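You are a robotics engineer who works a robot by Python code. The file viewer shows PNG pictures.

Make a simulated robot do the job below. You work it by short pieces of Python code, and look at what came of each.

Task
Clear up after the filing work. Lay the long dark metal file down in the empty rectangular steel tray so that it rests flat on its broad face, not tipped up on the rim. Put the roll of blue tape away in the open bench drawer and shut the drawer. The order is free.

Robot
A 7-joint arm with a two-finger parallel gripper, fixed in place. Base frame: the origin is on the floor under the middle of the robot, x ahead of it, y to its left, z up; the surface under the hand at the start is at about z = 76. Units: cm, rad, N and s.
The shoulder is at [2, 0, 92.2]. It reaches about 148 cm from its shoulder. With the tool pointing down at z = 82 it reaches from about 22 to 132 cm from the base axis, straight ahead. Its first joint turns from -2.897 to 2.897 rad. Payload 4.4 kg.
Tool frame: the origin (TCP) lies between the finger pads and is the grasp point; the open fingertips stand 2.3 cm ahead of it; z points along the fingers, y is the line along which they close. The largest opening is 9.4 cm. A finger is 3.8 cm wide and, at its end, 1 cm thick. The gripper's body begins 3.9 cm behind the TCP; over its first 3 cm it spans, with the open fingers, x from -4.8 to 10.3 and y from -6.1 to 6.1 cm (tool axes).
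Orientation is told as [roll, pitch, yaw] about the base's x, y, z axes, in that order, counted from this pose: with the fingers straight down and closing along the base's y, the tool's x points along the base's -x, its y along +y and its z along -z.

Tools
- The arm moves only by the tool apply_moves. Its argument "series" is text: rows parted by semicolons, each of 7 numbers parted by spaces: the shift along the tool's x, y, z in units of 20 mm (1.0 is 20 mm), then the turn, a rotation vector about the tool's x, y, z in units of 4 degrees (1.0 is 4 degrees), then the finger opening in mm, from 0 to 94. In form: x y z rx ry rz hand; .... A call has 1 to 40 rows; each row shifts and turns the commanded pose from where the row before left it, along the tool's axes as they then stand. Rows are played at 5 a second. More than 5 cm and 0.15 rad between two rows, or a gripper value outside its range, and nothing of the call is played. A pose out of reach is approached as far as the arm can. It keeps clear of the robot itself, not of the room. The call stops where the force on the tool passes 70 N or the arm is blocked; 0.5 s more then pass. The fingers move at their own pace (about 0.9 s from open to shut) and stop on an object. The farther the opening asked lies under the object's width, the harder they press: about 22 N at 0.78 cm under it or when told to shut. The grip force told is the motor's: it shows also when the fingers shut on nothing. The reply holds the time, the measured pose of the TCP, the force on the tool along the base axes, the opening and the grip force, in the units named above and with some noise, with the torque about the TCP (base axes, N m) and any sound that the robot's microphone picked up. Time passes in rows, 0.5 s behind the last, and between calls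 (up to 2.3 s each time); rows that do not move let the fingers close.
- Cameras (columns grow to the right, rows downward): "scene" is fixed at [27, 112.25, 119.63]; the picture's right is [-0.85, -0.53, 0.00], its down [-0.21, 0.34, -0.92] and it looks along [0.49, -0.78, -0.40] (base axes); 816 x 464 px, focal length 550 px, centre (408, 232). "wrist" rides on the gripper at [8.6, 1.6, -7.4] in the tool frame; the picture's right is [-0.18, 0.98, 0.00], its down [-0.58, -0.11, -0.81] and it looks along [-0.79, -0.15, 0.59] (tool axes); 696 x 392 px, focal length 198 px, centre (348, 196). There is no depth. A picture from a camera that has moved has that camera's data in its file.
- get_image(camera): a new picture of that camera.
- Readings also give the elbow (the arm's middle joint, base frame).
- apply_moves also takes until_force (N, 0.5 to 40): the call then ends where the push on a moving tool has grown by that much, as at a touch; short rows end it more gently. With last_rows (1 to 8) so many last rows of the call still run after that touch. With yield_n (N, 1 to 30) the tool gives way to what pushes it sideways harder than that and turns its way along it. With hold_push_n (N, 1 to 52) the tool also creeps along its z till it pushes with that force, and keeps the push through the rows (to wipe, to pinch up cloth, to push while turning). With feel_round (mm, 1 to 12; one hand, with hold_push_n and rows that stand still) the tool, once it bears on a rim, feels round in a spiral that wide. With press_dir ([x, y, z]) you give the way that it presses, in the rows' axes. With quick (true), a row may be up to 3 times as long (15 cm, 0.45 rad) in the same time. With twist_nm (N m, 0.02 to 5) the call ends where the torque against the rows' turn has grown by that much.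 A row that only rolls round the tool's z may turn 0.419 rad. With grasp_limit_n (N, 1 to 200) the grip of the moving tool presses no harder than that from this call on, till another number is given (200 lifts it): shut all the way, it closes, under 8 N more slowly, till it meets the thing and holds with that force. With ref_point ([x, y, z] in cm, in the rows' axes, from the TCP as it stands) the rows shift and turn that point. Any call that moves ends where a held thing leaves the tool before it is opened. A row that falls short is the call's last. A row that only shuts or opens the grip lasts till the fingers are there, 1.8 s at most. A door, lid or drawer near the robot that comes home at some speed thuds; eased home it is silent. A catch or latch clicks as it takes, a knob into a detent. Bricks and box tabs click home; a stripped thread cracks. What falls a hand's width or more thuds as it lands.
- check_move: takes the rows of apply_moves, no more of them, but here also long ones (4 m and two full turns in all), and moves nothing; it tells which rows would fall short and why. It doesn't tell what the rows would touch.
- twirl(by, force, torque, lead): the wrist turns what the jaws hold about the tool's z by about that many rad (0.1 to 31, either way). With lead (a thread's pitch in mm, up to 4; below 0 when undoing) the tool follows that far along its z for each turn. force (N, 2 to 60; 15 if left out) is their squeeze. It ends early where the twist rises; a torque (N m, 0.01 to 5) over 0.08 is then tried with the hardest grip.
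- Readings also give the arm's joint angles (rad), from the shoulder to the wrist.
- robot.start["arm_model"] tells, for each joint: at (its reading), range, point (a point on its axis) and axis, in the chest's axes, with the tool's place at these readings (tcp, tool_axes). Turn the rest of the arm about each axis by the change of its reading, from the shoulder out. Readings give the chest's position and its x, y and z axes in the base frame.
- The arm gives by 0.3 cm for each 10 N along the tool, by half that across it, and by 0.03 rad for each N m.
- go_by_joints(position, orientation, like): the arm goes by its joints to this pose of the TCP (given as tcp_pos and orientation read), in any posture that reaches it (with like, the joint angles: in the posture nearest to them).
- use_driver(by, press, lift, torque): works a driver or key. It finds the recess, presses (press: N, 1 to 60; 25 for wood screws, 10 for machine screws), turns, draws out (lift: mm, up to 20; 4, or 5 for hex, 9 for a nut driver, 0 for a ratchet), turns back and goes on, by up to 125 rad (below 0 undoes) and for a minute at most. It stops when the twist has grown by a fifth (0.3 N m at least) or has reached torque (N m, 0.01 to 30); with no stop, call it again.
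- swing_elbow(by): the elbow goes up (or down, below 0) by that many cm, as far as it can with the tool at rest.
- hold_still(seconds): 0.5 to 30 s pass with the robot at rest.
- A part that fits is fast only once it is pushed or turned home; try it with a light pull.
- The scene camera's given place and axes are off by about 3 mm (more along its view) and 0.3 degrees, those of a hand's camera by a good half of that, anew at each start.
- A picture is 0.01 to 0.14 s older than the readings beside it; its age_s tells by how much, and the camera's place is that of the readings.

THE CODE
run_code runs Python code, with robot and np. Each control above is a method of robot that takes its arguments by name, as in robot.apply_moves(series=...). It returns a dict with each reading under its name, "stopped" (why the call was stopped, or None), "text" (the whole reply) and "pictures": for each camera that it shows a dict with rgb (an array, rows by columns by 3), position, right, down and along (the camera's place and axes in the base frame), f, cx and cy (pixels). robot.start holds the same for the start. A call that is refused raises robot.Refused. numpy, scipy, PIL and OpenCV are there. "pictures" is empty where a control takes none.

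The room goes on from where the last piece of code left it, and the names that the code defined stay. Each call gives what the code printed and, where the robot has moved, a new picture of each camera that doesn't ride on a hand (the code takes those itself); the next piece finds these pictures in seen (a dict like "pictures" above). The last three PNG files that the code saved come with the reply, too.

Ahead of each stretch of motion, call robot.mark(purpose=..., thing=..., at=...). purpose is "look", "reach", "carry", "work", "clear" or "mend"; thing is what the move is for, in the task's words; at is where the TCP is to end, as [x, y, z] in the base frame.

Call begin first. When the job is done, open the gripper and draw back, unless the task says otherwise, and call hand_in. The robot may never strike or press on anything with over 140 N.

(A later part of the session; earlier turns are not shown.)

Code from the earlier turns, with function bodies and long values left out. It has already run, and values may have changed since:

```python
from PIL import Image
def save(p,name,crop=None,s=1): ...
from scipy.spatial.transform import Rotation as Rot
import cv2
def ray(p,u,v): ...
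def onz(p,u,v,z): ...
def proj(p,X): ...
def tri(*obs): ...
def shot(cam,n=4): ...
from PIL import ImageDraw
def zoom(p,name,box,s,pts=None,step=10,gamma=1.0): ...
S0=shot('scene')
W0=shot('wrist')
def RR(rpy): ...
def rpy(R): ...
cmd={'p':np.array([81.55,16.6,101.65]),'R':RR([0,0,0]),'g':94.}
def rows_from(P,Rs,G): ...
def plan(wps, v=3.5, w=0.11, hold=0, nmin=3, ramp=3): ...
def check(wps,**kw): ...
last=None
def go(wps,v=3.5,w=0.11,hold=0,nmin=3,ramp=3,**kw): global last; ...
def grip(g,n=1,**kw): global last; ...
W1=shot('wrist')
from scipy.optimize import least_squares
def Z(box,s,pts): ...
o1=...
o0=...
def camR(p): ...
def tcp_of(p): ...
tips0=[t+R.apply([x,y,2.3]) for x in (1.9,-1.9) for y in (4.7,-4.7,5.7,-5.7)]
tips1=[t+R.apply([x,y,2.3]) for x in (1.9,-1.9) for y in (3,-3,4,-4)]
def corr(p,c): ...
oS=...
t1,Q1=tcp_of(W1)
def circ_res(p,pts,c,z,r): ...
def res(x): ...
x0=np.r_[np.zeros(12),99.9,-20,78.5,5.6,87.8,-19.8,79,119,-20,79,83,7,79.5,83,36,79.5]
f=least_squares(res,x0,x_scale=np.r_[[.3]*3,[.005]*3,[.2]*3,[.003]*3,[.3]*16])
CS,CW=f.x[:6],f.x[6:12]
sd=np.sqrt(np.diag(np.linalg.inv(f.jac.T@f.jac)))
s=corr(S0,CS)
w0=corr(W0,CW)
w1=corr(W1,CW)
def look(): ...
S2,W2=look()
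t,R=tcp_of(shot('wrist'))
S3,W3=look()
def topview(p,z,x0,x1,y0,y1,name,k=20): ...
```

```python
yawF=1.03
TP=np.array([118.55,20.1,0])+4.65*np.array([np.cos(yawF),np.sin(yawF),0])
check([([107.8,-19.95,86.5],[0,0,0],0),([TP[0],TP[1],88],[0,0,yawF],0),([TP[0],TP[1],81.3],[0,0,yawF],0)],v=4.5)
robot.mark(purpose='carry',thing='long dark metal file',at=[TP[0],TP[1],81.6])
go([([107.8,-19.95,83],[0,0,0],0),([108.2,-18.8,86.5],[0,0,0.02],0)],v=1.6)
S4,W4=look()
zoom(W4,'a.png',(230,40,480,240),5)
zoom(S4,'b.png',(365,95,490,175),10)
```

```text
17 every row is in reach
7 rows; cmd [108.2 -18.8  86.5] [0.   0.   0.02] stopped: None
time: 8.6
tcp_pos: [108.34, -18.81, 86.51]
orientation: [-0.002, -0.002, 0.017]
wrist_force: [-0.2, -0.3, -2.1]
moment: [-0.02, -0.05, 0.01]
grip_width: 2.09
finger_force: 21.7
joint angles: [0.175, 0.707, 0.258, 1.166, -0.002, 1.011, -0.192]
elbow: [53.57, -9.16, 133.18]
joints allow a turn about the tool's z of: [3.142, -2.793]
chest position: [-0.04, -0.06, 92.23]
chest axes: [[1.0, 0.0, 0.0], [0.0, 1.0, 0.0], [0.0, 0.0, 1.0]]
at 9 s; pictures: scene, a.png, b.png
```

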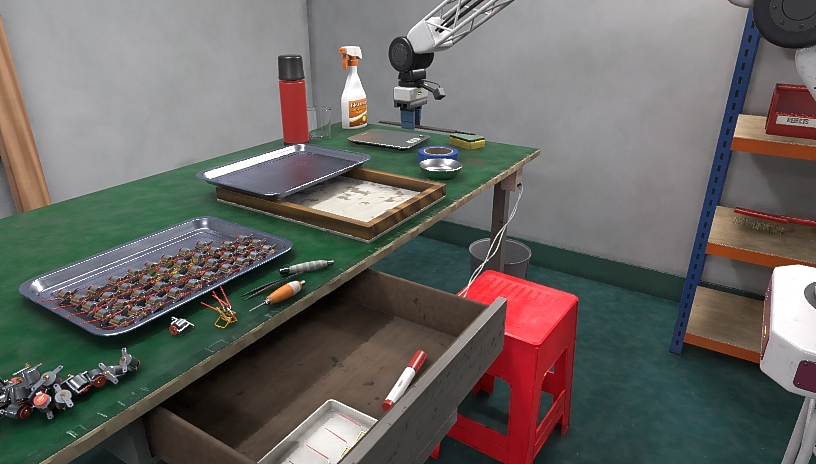

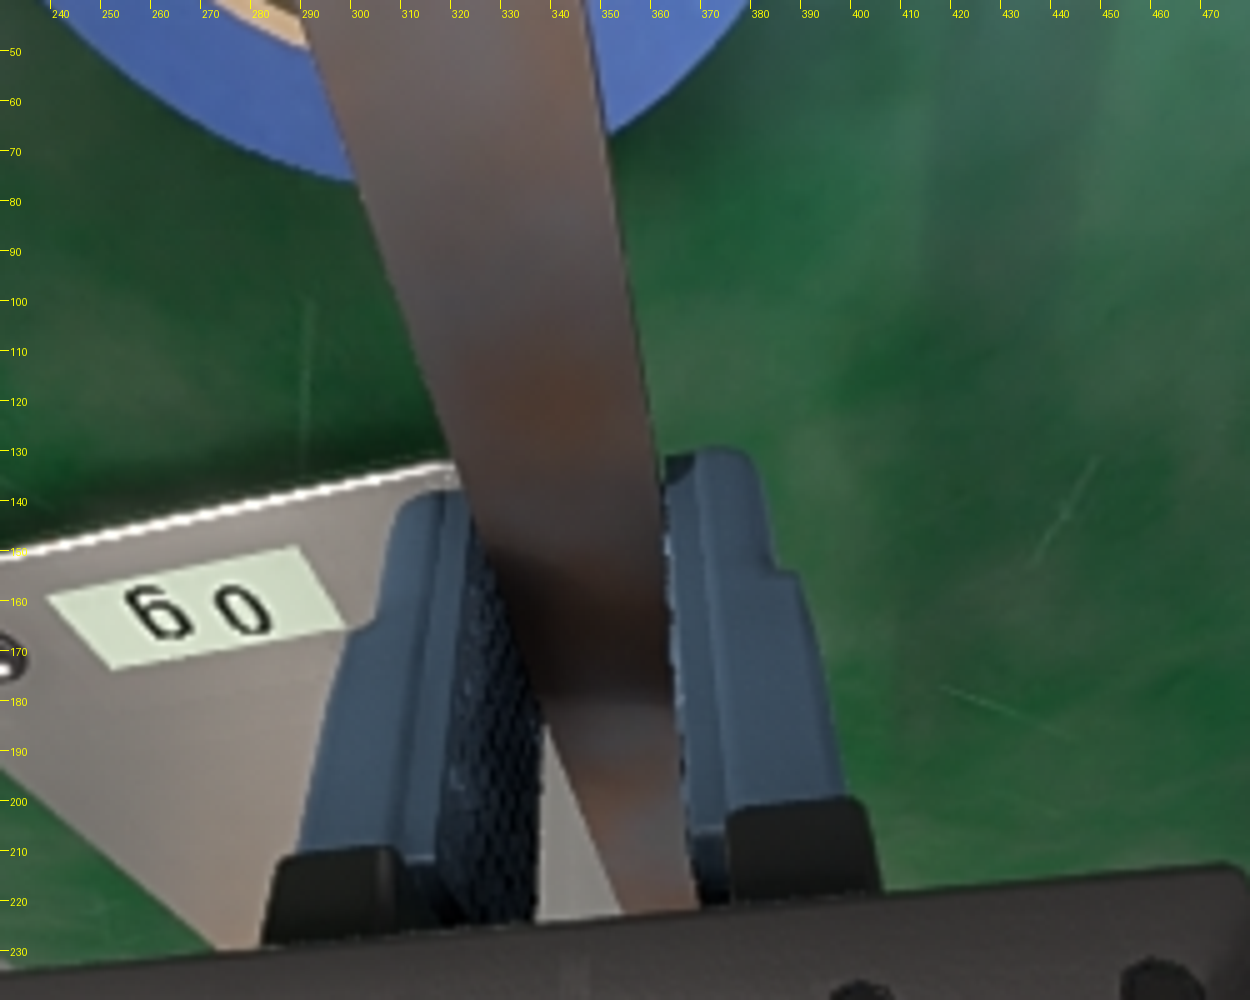

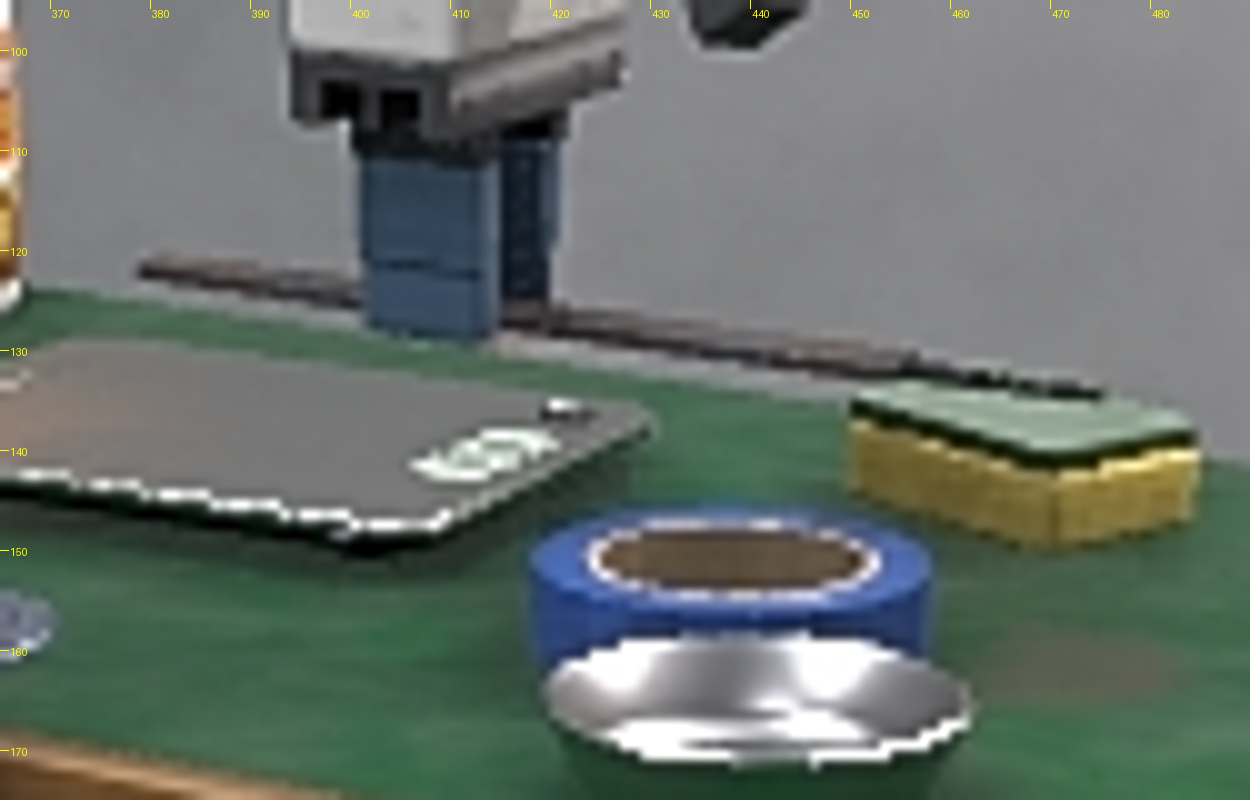

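```python
go([([113,-2,89],[0,0,0.42],0),([TP[0]-1,TP[1]-3.5,88],[0,0,yawF-0.05],0),([TP[0],TP[1],85],[0,0,yawF],0)],v=3.0,w=0.08,ramp=4)
S5,W5=look()
t,R=tcp_of(shot('wrist'));print(t,np.round(rpy(R),4).tolist())
ends=[t+R.apply([-10.65,0,2]),t+R.apply([19.95,0,2])];print(ends)
bead=[[x,y,79.3] for x in (109.1,128.2) for y in np.linspace(5.7,34.5,8)]+[[x,y,79.3] for x in np.linspace(109.1,128.2,6) for y in (5.7,34.5)]
zoom(W5,'a.png',(0,0,696,392),2,step=50,pts=bead)
zoom(S5,'b.png',(185,110,385,210),7,pts=ends)
topview(W5,79.3,100,135,-3,45,'c.png')
```

```text
20 rows; cmd [120.94  24.09  85.  ] [0.   0.   1.03] stopped: None
time: 13.0
tcp_pos: [121.17, 24.22, 84.98]
orientation: [0.0, 0.0, 1.025]
wrist_force: [0.8, 0.8, -1.4]
moment: [0.07, -0.03, 0.02]
grip_width: 2.09
finger_force: 22.0
joint angles: [-0.201, 1.009, 0.136, 0.784, 0.002, 1.215, -0.826]
elbow: [62.35, 12.11, 119.74]
joints allow a turn about the tool's z of: [3.84, -2.094]
chest position: [-0.04, -0.06, 92.23]
chest axes: [[1.0, 0.0001, 0.0], [-0.0001, 1.0, 0.0], [0.0, 0.0, 1.0]]
[121.08  24.14  84.87] [0.0013, -0.0013, 1.0264]
[array([126.59,  33.25,  82.88]), array([110.75,   7.07,  82.84])]
at 13 s; pictures: scene, a.png, b.png, c.png
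```

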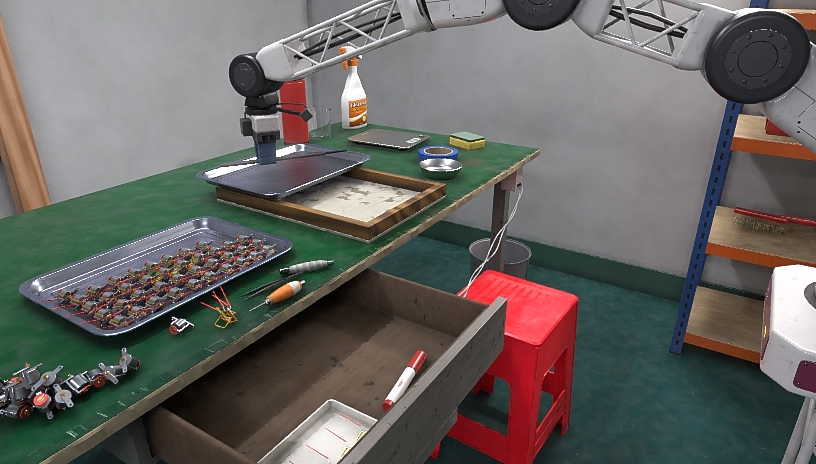

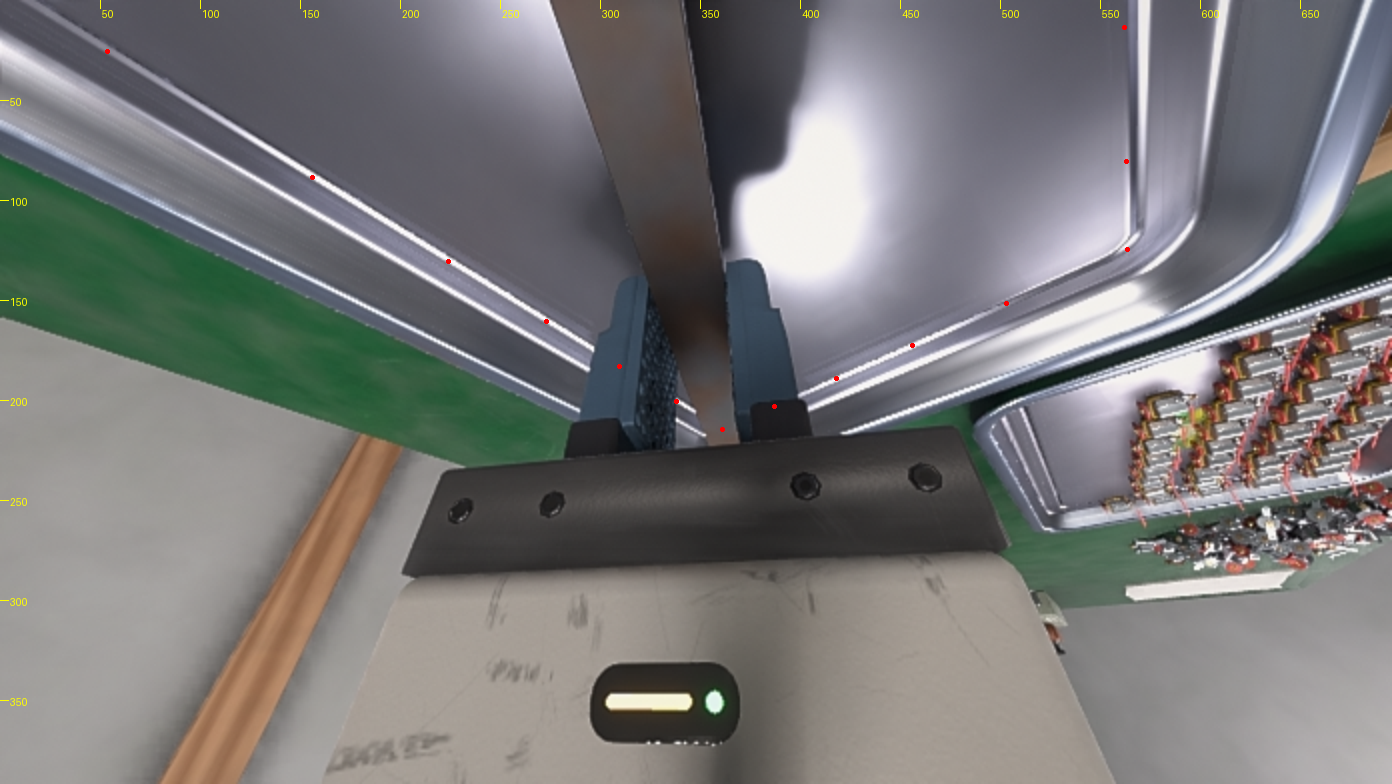

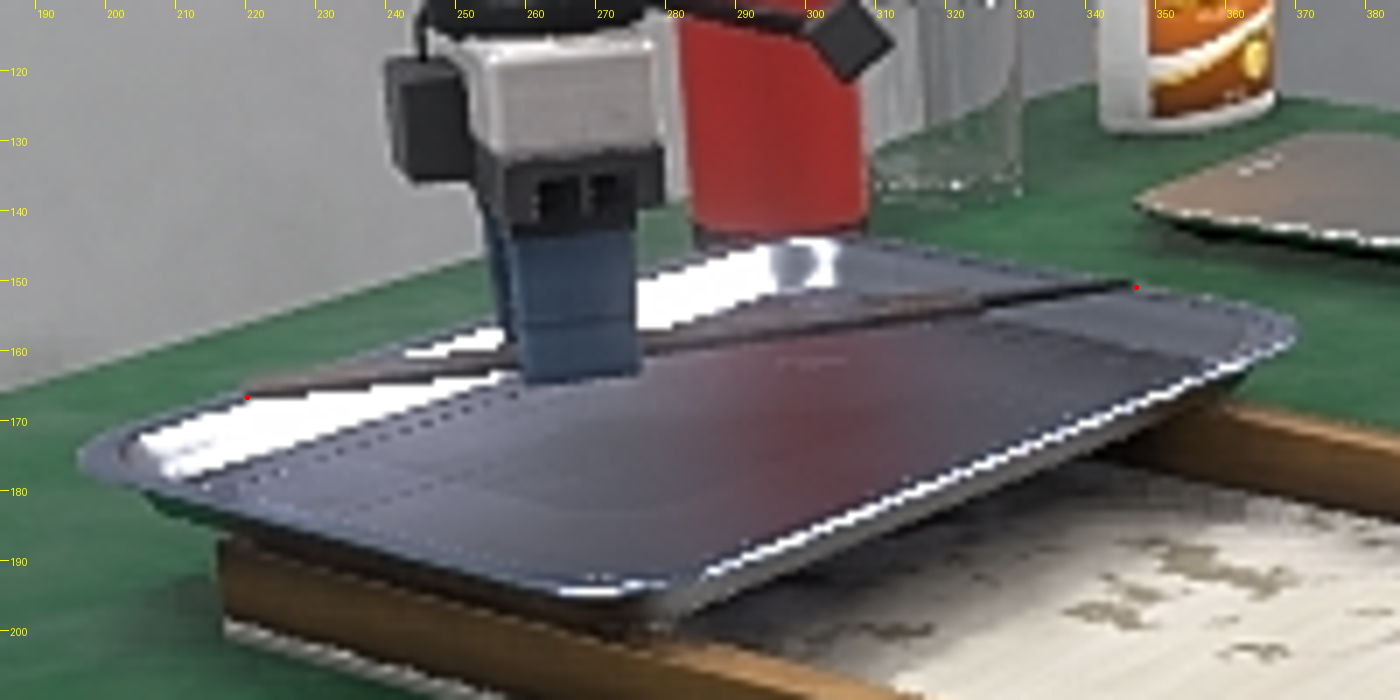

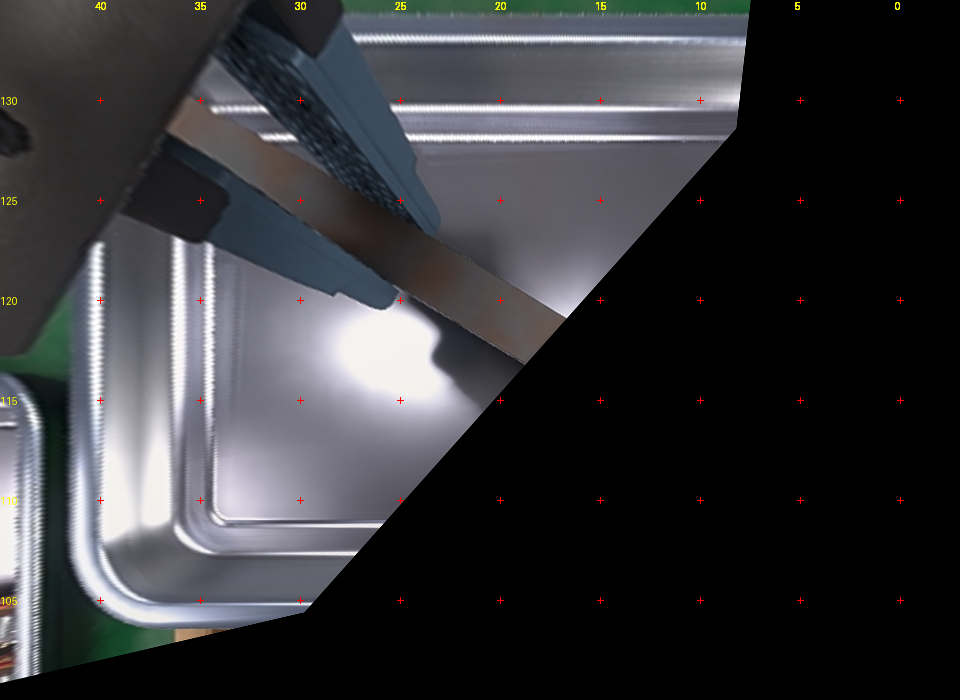

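```python
robot.mark(purpose='carry',thing='long dark metal file',at=[TP[0],TP[1],81.6])
def touch(steps,dirv,g,F,**kw):
    global last
    P=[cmd['p']+np.array(dirv,float)*d for d in np.cumsum(steps)]
    r=robot.apply_moves(series='; '.join(rows_from(P,[cmd['R']]*len(P),[g]*len(P))),until_force=F,**kw);last=r
    if r['stopped']: cmd.update(p=np.array(r['tcp_pos'],float))
    else: cmd.update(p=P[-1])
    print(r['stopped']);print(r['text']);return r
touch([0.5]*5+[0.35,0.2]+[0.12]*8,[0,0,-1],0,2.5)
S6,W6=look()
t,R=tcp_of(shot('wrist'));print(t,np.round(rpy(R),4).tolist())
zoom(W6,'a.png',(0,0,696,392),2,step=50,pts=bead)
zoom(S6,'b.png',(185,110,385,210),7)
```

```text
stopped in row 9: the force on the tool changed by as much as was asked; the commanded pose now lies on the row's line, as far along as the tool got
time: 15.3
tcp_pos: [121.14, 24.07, 82.01]
orientation: [0.0, -0.002, 1.025]
wrist_force: [0.2, 0.0, -1.8]
moment: [0.06, -0.05, 0.0]
grip_width: 2.09
finger_force: 21.5
joint angles: [-0.199, 1.021, 0.148, 0.787, 0.002, 1.185, -0.827]
elbow: [62.52, 12.37, 118.35]
joints allow a turn about the tool's z of: [3.84, -2.094]
chest position: [-0.04, -0.06, 92.23]
chest axes: [[1.0, 0.0, 0.0], [0.0, 1.0, 0.0], [0.0, 0.0, 1.0]]
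stopped in row 9: the force on the tool changed by as much as was asked; the commanded pose now lies on the row's line, as far along as the tool got
[121.01  24.12  81.92] [-0.0013, -0.0029, 1.025]
at 15 s; pictures: scene, a.png, b.png
```

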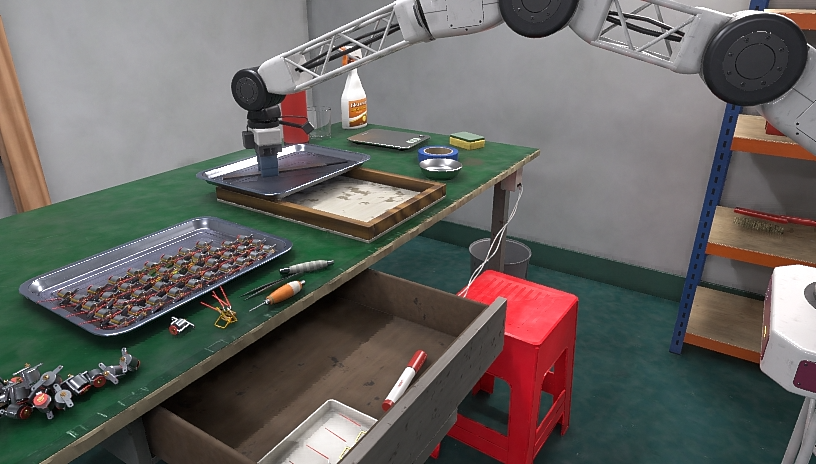

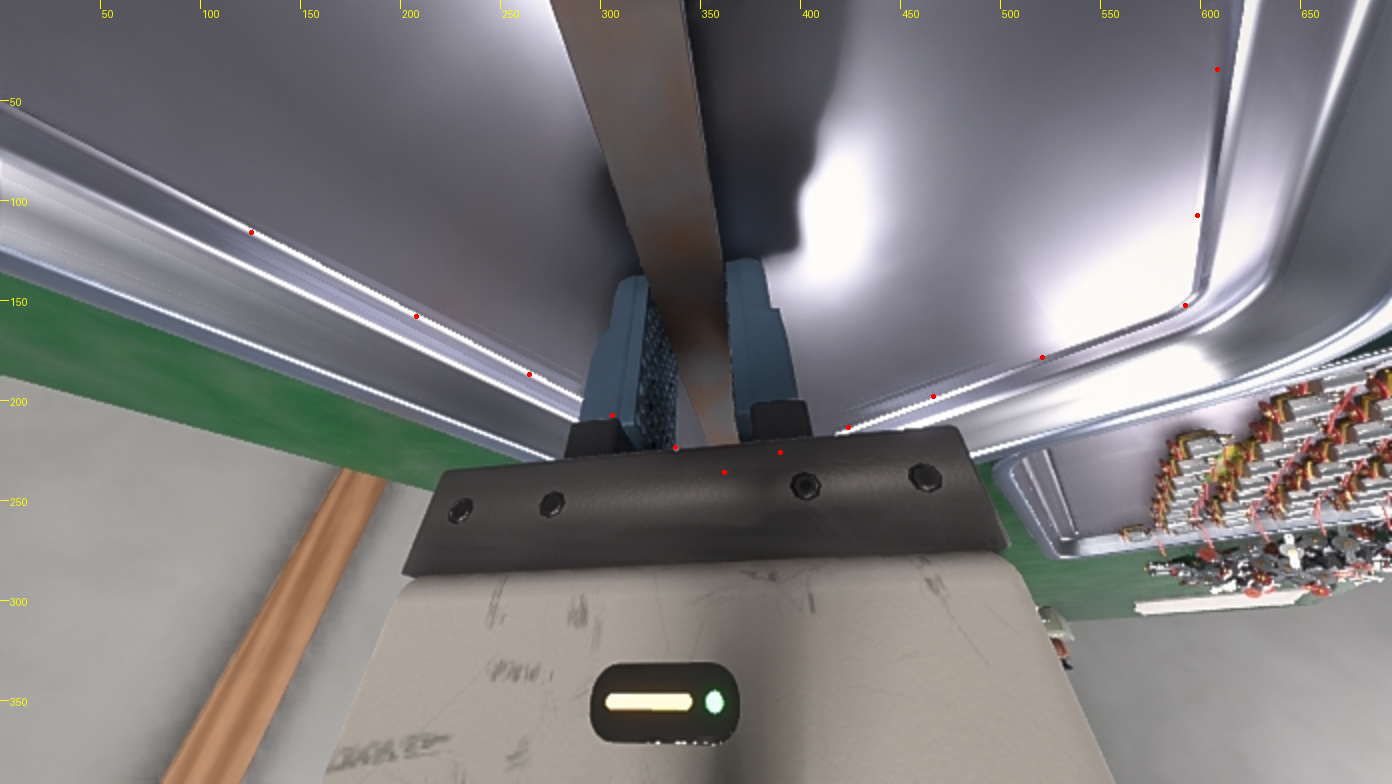

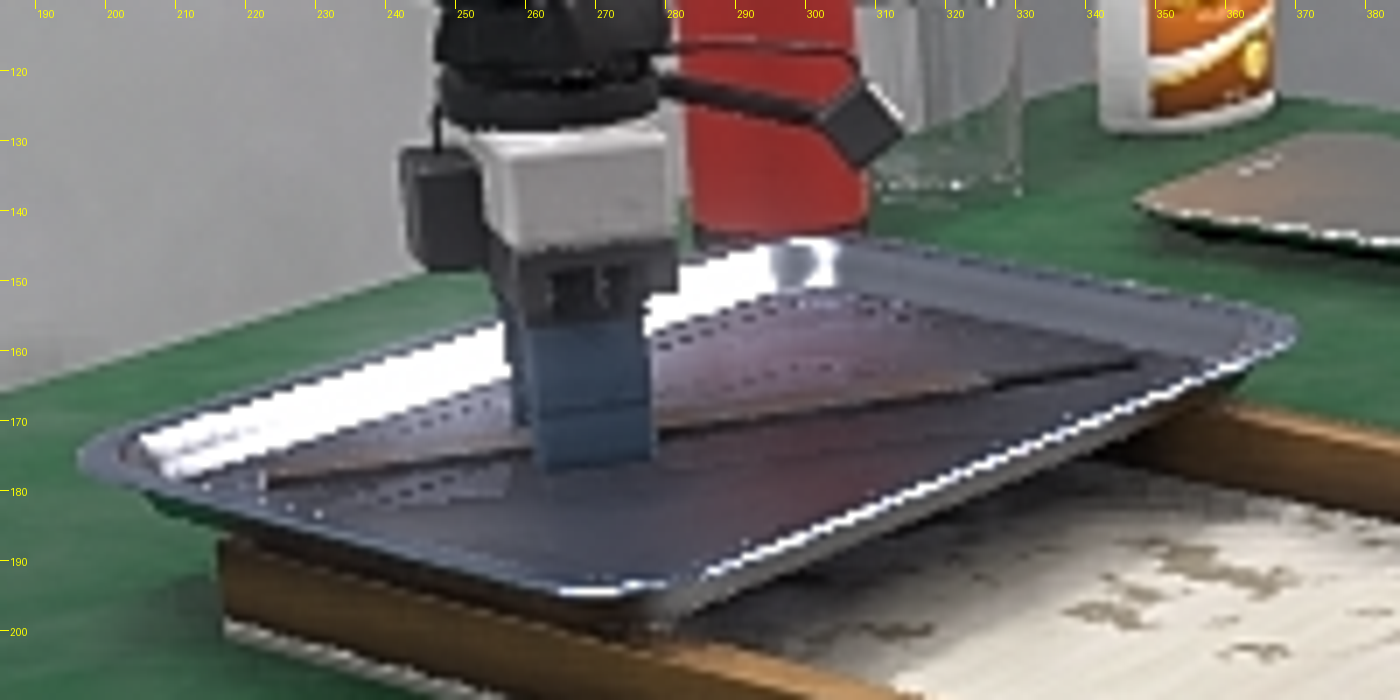

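```python
cmd['p']=np.array([TP[0],TP[1],81.98])
touch([0.08]*7,[0,0,-1],0,3.0)
t,R=tcp_of(shot('wrist'));print(t,np.round(rpy(R),4).tolist())
S6,W6=look()
zoom(W6,'a.png',(230,40,480,240),5)
```

```text
stopped in row 4: the force on the tool changed by as much as was asked; the commanded pose now lies on the row's line, as far along as the tool got
time: 16.6
tcp_pos: [121.15, 24.08, 82.02]
orientation: [0.0, -0.002, 1.025]
wrist_force: [0.3, 0.3, -1.2]
moment: [0.03, -0.03, 0.02]
grip_width: 2.09
finger_force: 21.9
joint angles: [-0.199, 1.021, 0.148, 0.785, 0.002, 1.185, -0.827]
elbow: [62.52, 12.37, 118.35]
joints allow a turn about the tool's z of: [3.84, -2.094]
chest position: [-0.04, -0.06, 92.23]
chest axes: [[1.0, 0.0, 0.0], [0.0, 1.0, 0.0], [0.0, 0.0, 1.0]]
stopped in row 4: the force on the tool changed by as much as was asked; the commanded pose now lies on the row's line, as far along as the tool got
[121.01  24.13  81.93] [-0.0013, -0.0029, 1.025]
at 17 s; pictures: scene, a.png
```

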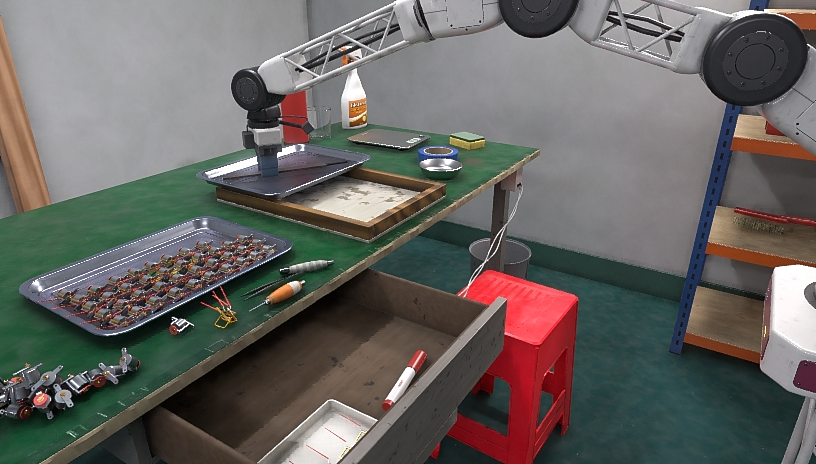

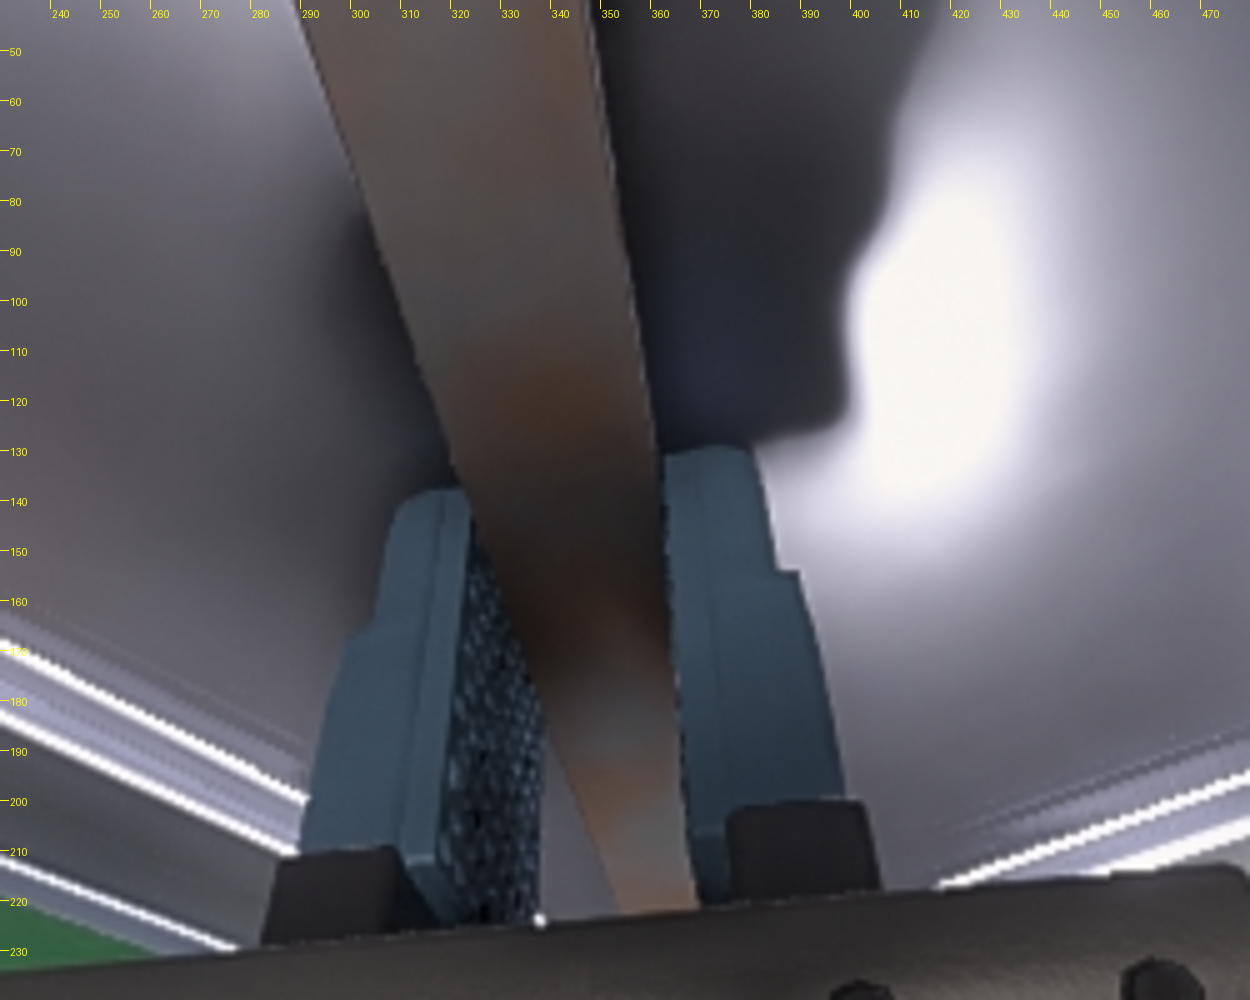

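```python
cmd['p']=np.array([TP[0]+0.05,TP[1],82.0])
robot.mark(purpose='clear',thing='long dark metal file',at=[TP[0],TP[1],87.5])
grip(46,1)
go([([TP[0],TP[1],85],[0,0,yawF],46),([TP[0]-0.6,TP[1]-1,88.5],[0,0,yawF-0.02],46)],v=2.2,ramp=2)
S7,W7=look()
zoom(W7,'a.png',(0,0,696,392),2,step=50,pts=bead)
zoom(S7,'b.png',(185,110,385,210),7)
for z in (72,73,74):
    print(z,'front top outer far',onz(s,506.5,299.5,z),'inner far',onz(s,499,296.5,z),'outer near',onz(s,353,463,z),'inner near',onz(s,337.5,463,z))
for z in (70,71,72,73):
    print(z,'side far',onz(s,368,268.5,z),onz(s,488,305,z),'side near',onz(s,160,405.5,z),onz(s,255,463,z))
for z in (62,63,64,65):
    print(z,'floor far',onz(s,340,298.5,z),onz(s,455,337,z),'marker',onz(s,422,353,z+0.9),onz(s,387,405,z+0.9),'box',onz(s,331,399,z+3))
o,d=ray(s,130,423);print('table underside',o+d*(80-o[0])/d[0])
```

```text
time: 17.3
tcp_pos: [121.15, 24.08, 82.03]
orientation: [0.0, -0.002, 1.025]
wrist_force: [-0.2, 0.7, -0.6]
mean force: [-0.11, 0.15, -0.8]
moment: [-0.01, -0.02, 0.01]
grip_width: 4.55
finger_force: 0.1
joint angles: [-0.199, 1.021, 0.148, 0.785, 0.002, 1.185, -0.827]
elbow: [62.52, 12.37, 118.35]
joints allow a turn about the tool's z of: [3.84, -2.094]
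chest position: [-0.04, -0.06, 92.23]
chest axes: [[1.0, 0.0, 0.0], [0.0, 1.0, 0.0], [0.0, 0.0, 1.0]]
6 rows; cmd [120.34  23.09  88.5 ] [0.   0.   1.01] stopped: None
time: 18.9
tcp_pos: [120.51, 23.07, 88.3]
orientation: [0.0, -0.002, 1.011]
wrist_force: [0.3, -0.2, 0.2]
moment: [0.0, -0.02, -0.02]
grip_width: 4.55
finger_force: 0.0
joint angles: [-0.192, 0.967, 0.138, 0.806, 0.002, 1.229, -0.82]
elbow: [61.22, 11.4, 122.22]
joints allow a turn about the tool's z of: [3.84, -2.094]
chest position: [-0.04, -0.06, 92.23]
chest axes: [[1.0, 0.0, 0.0], [0.0, 1.0, 0.0], [0.0, 0.0, 1.0]]
72 front top outer far [55.41 35.56 72.  ] inner far [56.88 35.32 72.  ] outer near [55.92 77.2  72.  ] inner near [57.36 78.11 72.  ]
73 front top outer far [54.81 37.18 73.  ] inner far [56.25 36.94 73.  ] outer near [55.31 77.94 73.  ] inner near [56.72 78.83 73.  ]
74 front top outer far [54.21 38.79 74.  ] inner far [55.62 38.56 74.  ] outer near [54.7  78.68 74.  ] inner near [56.08 79.55 74.  ]
70 side far [83.99 35.8  70.  ] [58.58 35.76 70.  ] side near [84.15 81.53 70.  ] [66.61 81.7  70.  ]
71 side far [82.83 37.35 71.  ] [57.94 37.3  71.  ] side near [83.   82.15 71.  ] [65.81 82.32 71.  ]
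72 side far [81.68 38.89 72.  ] [57.3  38.85 72.  ] side near [81.84 82.77 72.  ] [65.01 82.94 72.  ]
73 side far [80.53 40.44 73.  ] [56.66 40.4  73.  ] side near [80.68 83.39 73.  ] [64.2  83.55 73.  ]
62 floor far [90.26 37.22 62.  ] [64.11 36.77 62.  ] marker [66.08 45.17 62.9 ] [63.9  59.01 62.9 ] box [70.13 64.29 65.  ]
63 floor far [89.15 38.52 63.  ] [63.46 38.09 63.  ] marker [65.38 46.36 63.9 ] [63.25 59.95 63.9 ] box [69.34 65.17 66.  ]
64 floor far [88.05 39.83 64.  ] [62.81 39.4  64.  ] marker [64.69 47.54 64.9 ] [62.59 60.89 64.9 ] box [68.54 66.05 67.  ]
65 floor far [86.95 41.13 65.  ] [62.17 40.71 65.  ] marker [64.   48.73 65.9 ] [61.94 61.83 65.9 ] box [67.75 66.93 68.  ]
table underside [80.   87.61 73.89]
at 19 s; pictures: scene, a.png, b.png
```

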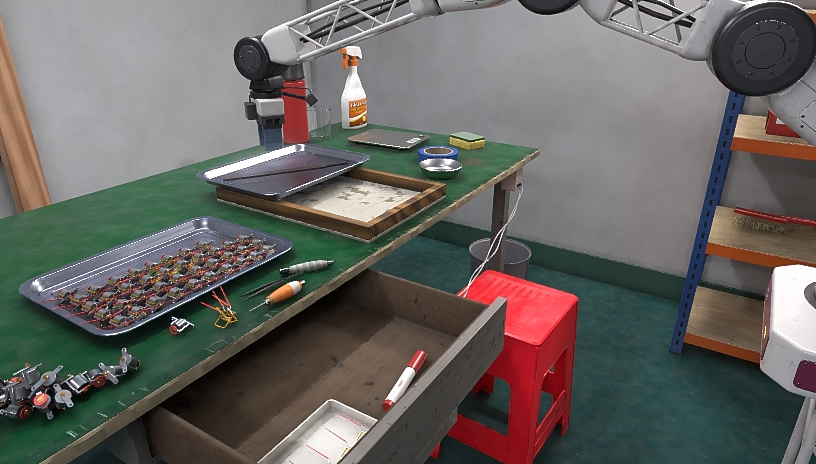

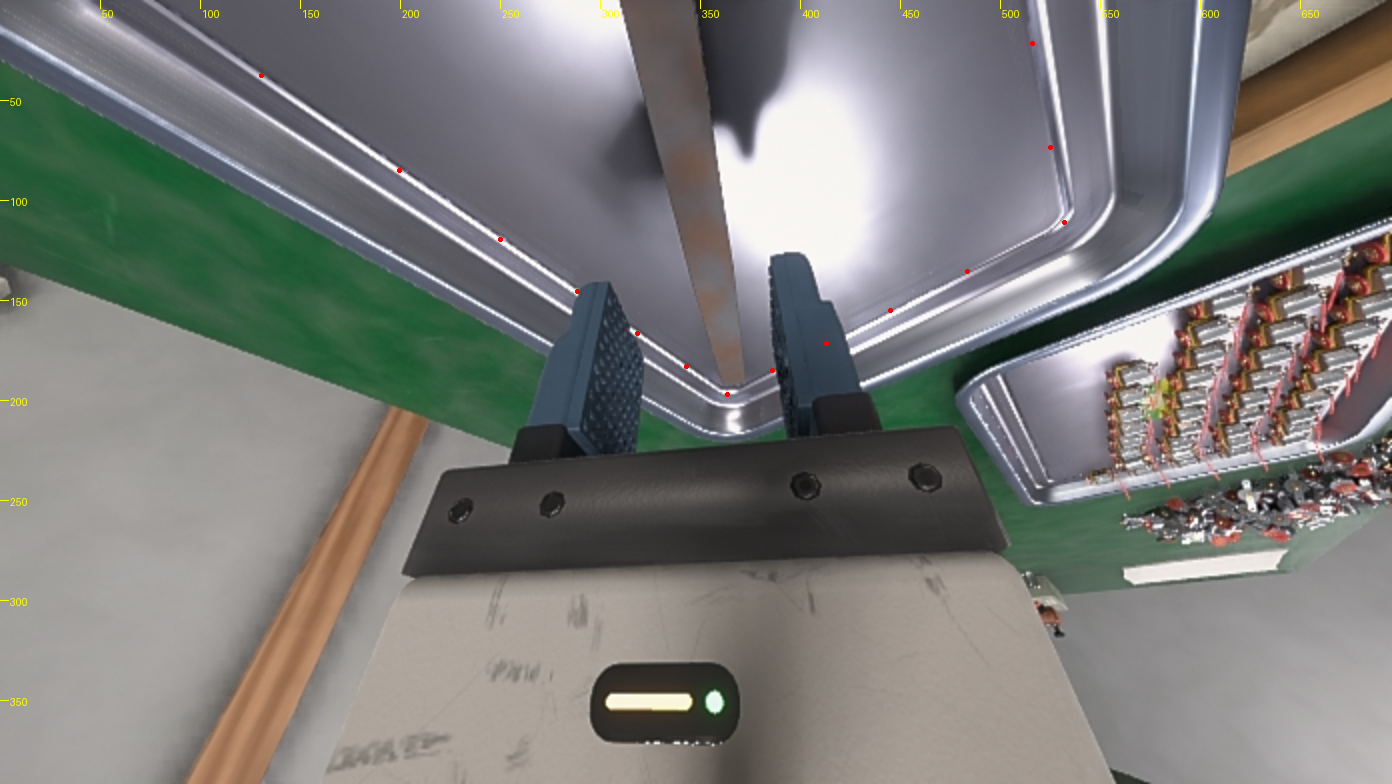

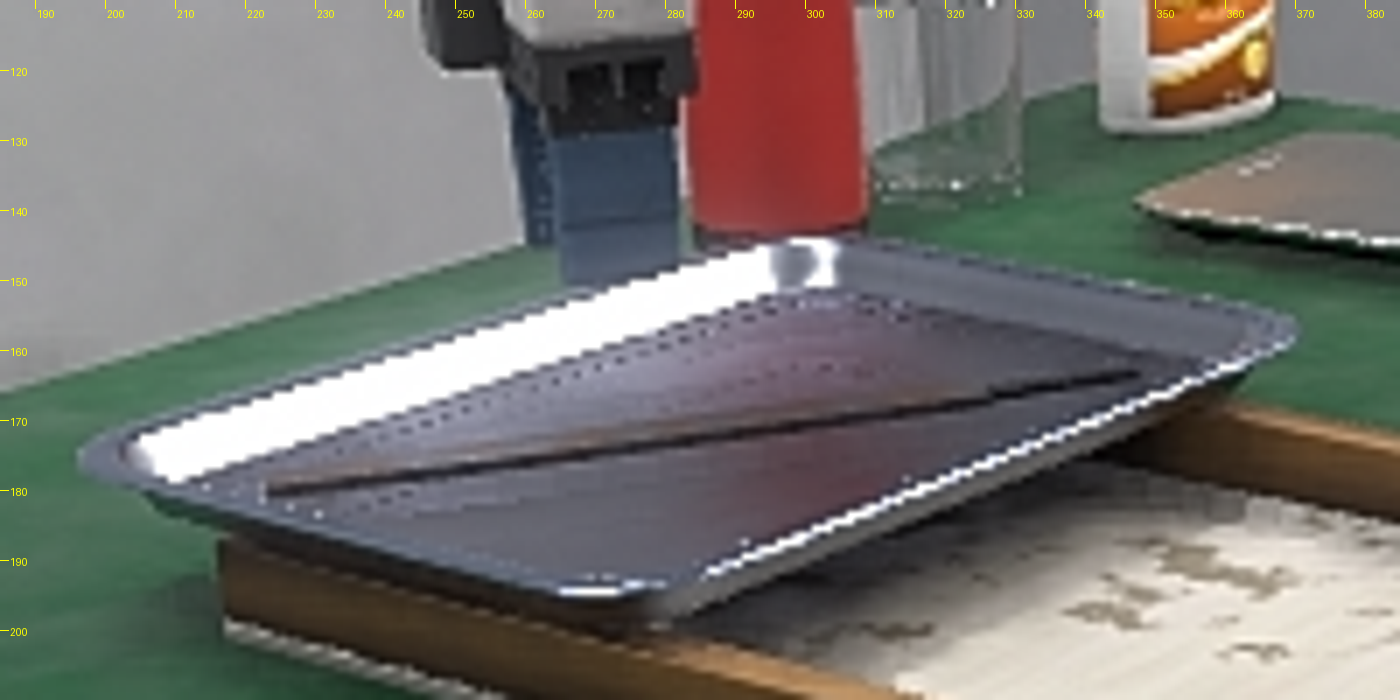

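```python
robot.mark(purpose='reach',thing='roll of blue tape',at=[99.9,-15.55,78.7])
go([([110,3,90.5],[0,0,0.5],46),([100.9,-13.7,87.5],[0,0,0.04],46),([99.85,-15.55,83.5],[0,0,0],46)],v=3.6,w=0.11)
S8,W8=look()
t,R=tcp_of(shot('wrist'));print(t,np.round(rpy(R),4).tolist())
th=np.linspace(0,2*np.pi,24,endpoint=False)
ring=lambda c,z,r:[[c[0]+r*np.cos(a),c[1]+r*np.sin(a),z] for a in th]
zoom(W8,'a.png',(0,0,696,392),2,step=50,pts=ring((99.9,-20.05),78.35,5.66)+ring((99.9,-20.05),78.35,3.82))
topview(W8,78.35,88,112,-32,-4,'c.png',k=35)
```

```text
16 rows; cmd [ 99.85 -15.55  83.5 ] [0. 0. 0.] stopped: None
time: 22.5
tcp_pos: [100.0, -15.64, 83.53]
orientation: [-0.004, 0.002, 0.002]
wrist_force: [-0.4, 0.6, 1.1]
moment: [0.02, 0.0, 0.0]
grip_width: 4.55
finger_force: 0.0
joint angles: [0.157, 0.557, 0.377, 1.328, -0.007, 0.881, -0.155]
elbow: [49.41, -7.52, 137.12]
joints allow a turn about the tool's z of: [3.142, -2.793]
chest position: [-0.04, -0.06, 92.23]
chest axes: [[1.0, -0.0001, 0.0], [0.0001, 1.0, 0.0], [0.0, 0.0, 1.0]]
[ 99.8  -15.56  83.35] [-0.0056, -0.0003, 0.0045]
at 23 s; pictures: scene, a.png, c.png
```

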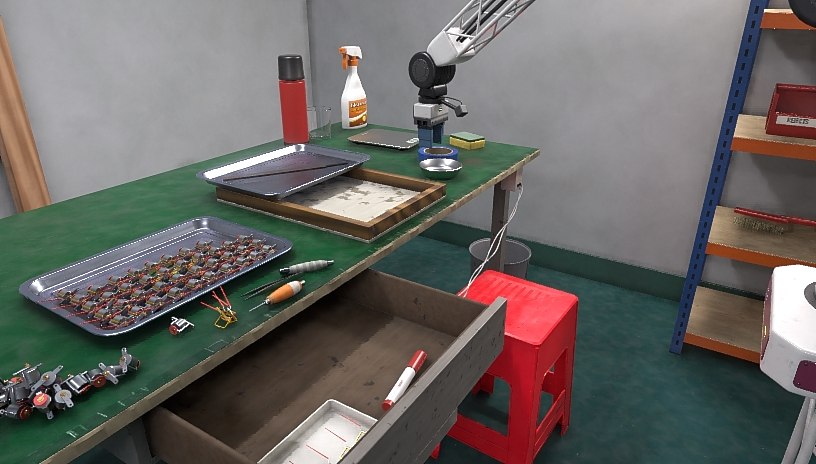

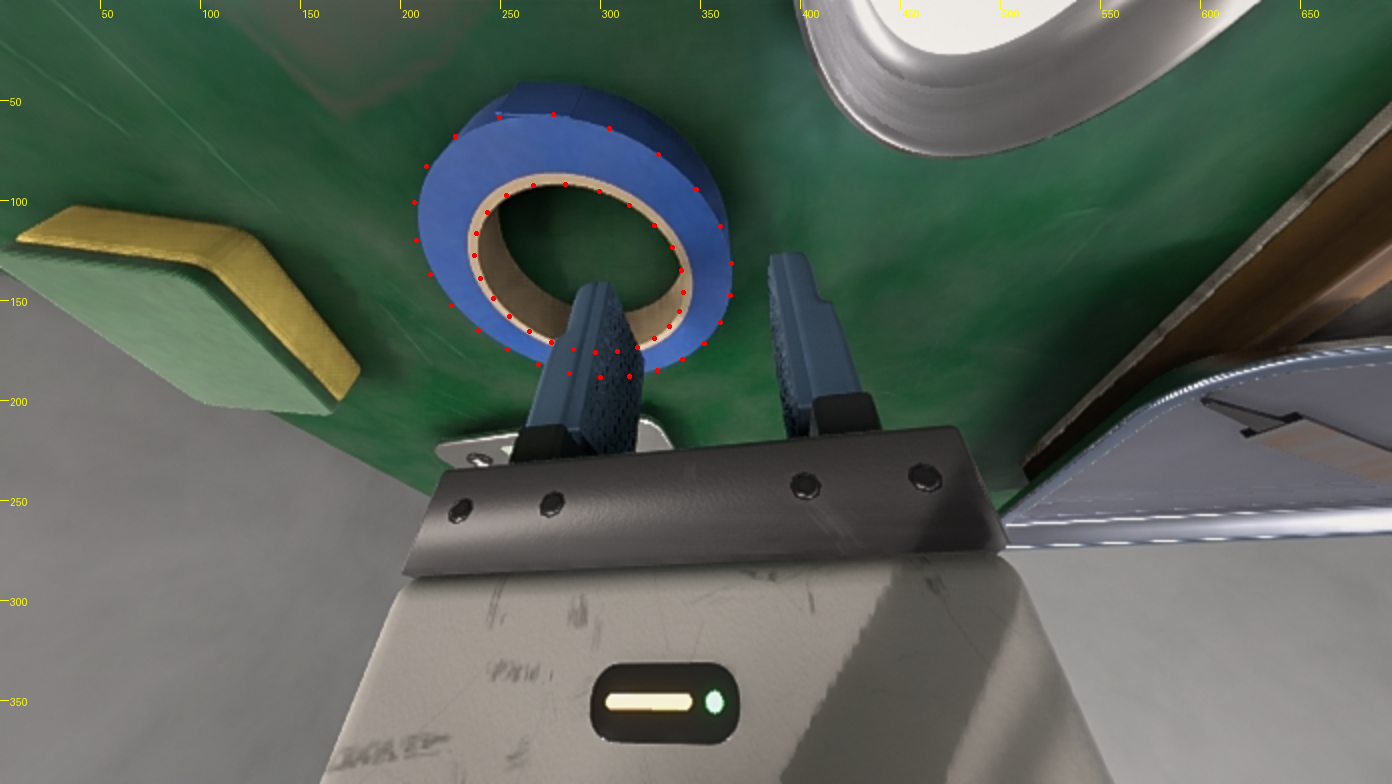

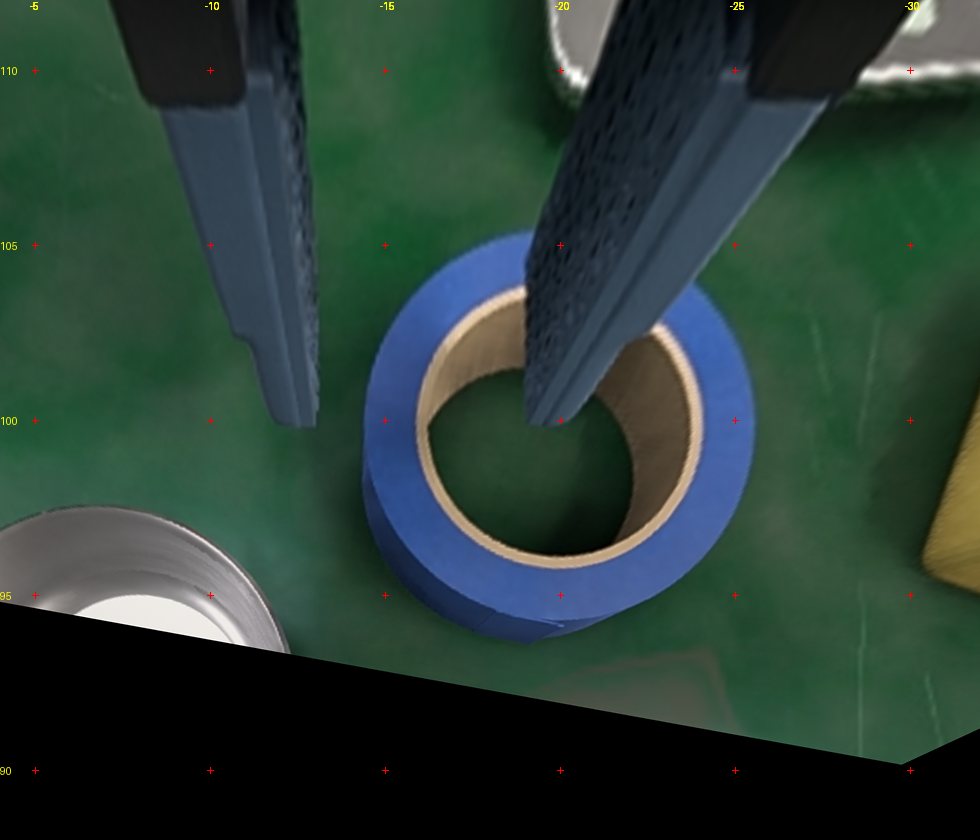

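```python
go([([99.85,-15.55,78.8],[0,0,0],46)],v=1.4,ramp=2)
if abs(last['wrist_force'][2])<4: grip(0,1)
S9,W9=look()
t9,R9=tcp_of(shot('wrist'));print(t9,np.round(rpy(R9),4).tolist())
zoom(W9,'a.png',(0,0,696,392),2,step=50)
check([([99.85,-15.55,90],[0,0,0],0),([72.5,60.5,88],[0,0,0],0),([72.5,60.5,67],[0,0,0],0)],v=4.5)
```

```text
6 rows; cmd [ 99.85 -15.55  78.8 ] [0. 0. 0.] stopped: None
time: 24.1
tcp_pos: [99.9, -15.51, 78.63]
orientation: [-0.004, 0.002, 0.002]
wrist_force: [-0.3, 0.5, 0.4]
moment: [0.05, -0.01, 0.0]
grip_width: 4.55
finger_force: 0.1
joint angles: [0.157, 0.592, 0.396, 1.321, -0.007, 0.834, -0.154]
elbow: [51.1, -7.73, 134.8]
joints allow a turn about the tool's z of: [3.142, -2.793]
chest position: [-0.04, -0.06, 92.23]
chest axes: [[1.0, 0.0, 0.0], [0.0, 1.0, 0.0], [0.0, 0.0, 1.0]]
time: 25.3
tcp_pos: [99.88, -15.52, 78.65]
orientation: [-0.002, -0.002, 0.002]
wrist_force: [0.6, 1.2, -0.1]
mean force: [-0.04, -0.12, 0.17]
moment: [0.02, 0.03, -0.06]
grip_width: 2.12
finger_force: 22.1
joint angles: [0.157, 0.59, 0.398, 1.321, -0.002, 0.829, -0.159]
elbow: [51.45, -8.16, 135.09]
joints allow a turn about the tool's z of: [3.142, -2.793]
chest position: [-0.04, -0.06, 92.23]
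chest axes: [[1.0, 0.0, 0.0], [0.0, 1.0, 0.0], [0.0, 0.0, 1.0]]
[ 99.82 -15.56  78.7 ] [-0.0016, -0.0012, 0.0021]
29 every row is in reach
at 25 s; pictures: scene, a.png
```

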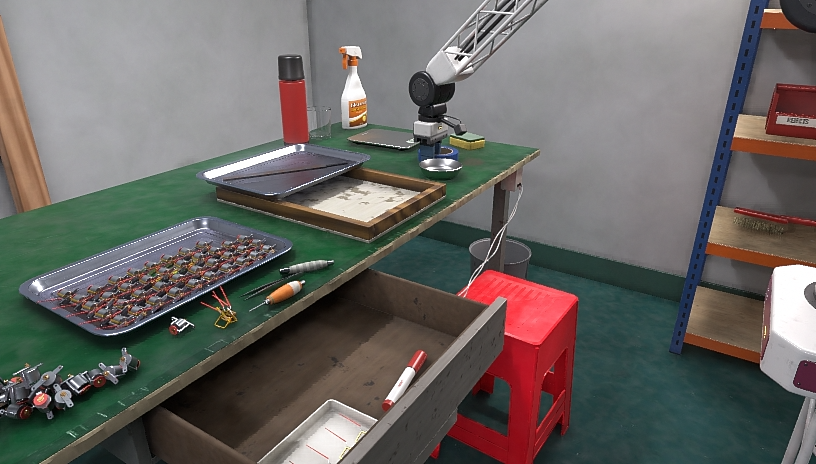

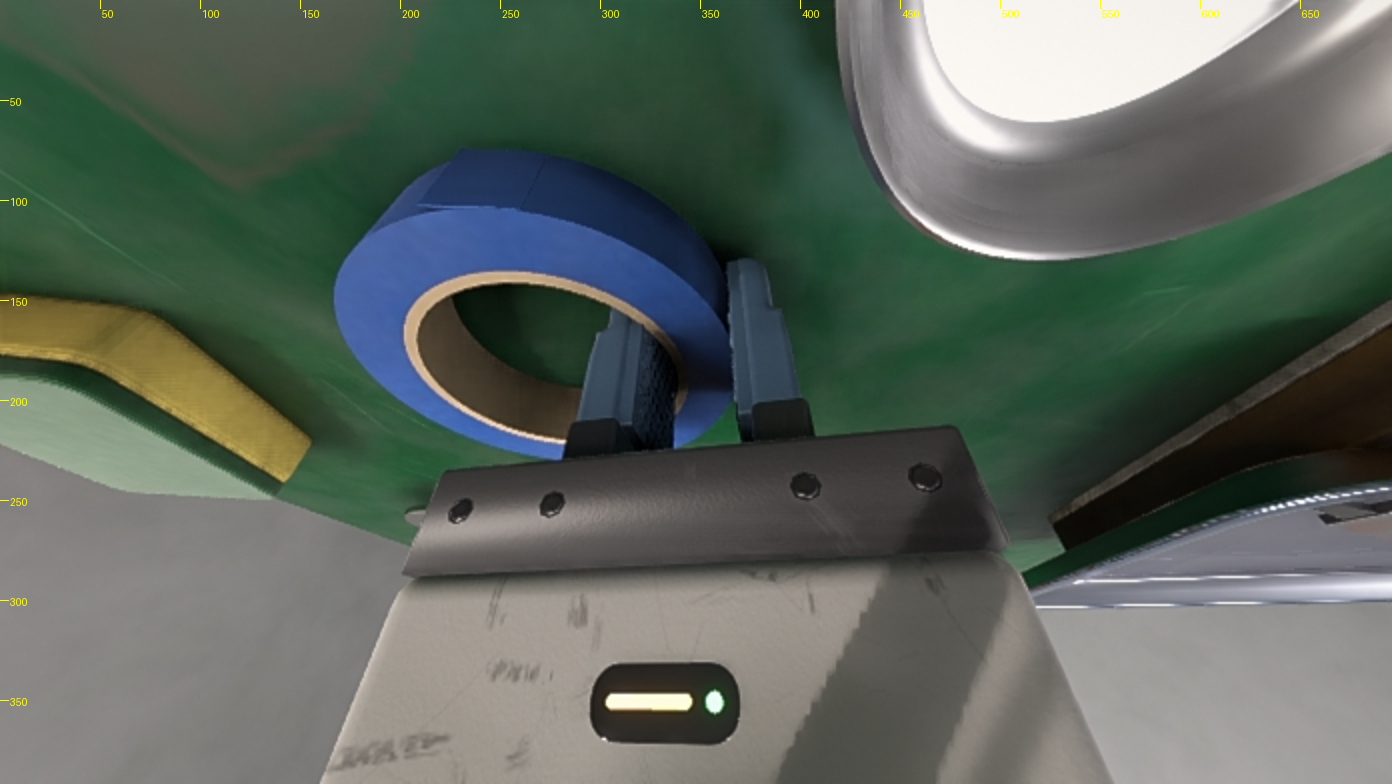

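```python
robot.mark(purpose='carry',thing='roll of blue tape',at=[72.5,59.5,67.5])
go([([99.85,-15.55,84],[0,0,0],0),([97,-8,90],[0,0,0],0),([84,26,91],[0,0,0],0),([73.5,55,87.5],[0,0,0],0),([72.5,59.5,81],[0,0,0],0)],v=4.0,ramp=4)
S10,W10=look()
t,R=tcp_of(shot('wrist'));print(t,np.round(rpy(R),4).tolist())
zoom(W10,'a.png',(0,0,696,392),2,step=50,gamma=0.8)
zoom(S10,'b.png',(130,130,530,464),4,step=20,gamma=0.7)
```

```text
27 rows; cmd [72.5 59.5 81. ] [0. 0. 0.] stopped: None
time: 31.1
tcp_pos: [72.57, 59.49, 80.88]
orientation: [0.0, -0.002, 0.004]
wrist_force: [0.7, 0.3, -1.2]
moment: [0.03, 0.0, -0.01]
grip_width: 2.13
finger_force: 22.2
joint angles: [-0.7, 0.48, 0.41, 1.473, -0.002, 0.777, 0.7]
elbow: [36.16, 28.91, 139.83]
joints allow a turn about the tool's z of: [2.269, -3.665]
chest position: [-0.04, -0.06, 92.23]
chest axes: [[1.0, 0.0001, 0.0], [-0.0001, 1.0, 0.0], [0.0, 0.0, 1.0]]
[72.53 59.45 81.  ] [-0.0007, -0.0042, 0.0049]
at 31 s; pictures: scene, a.png, b.png
```

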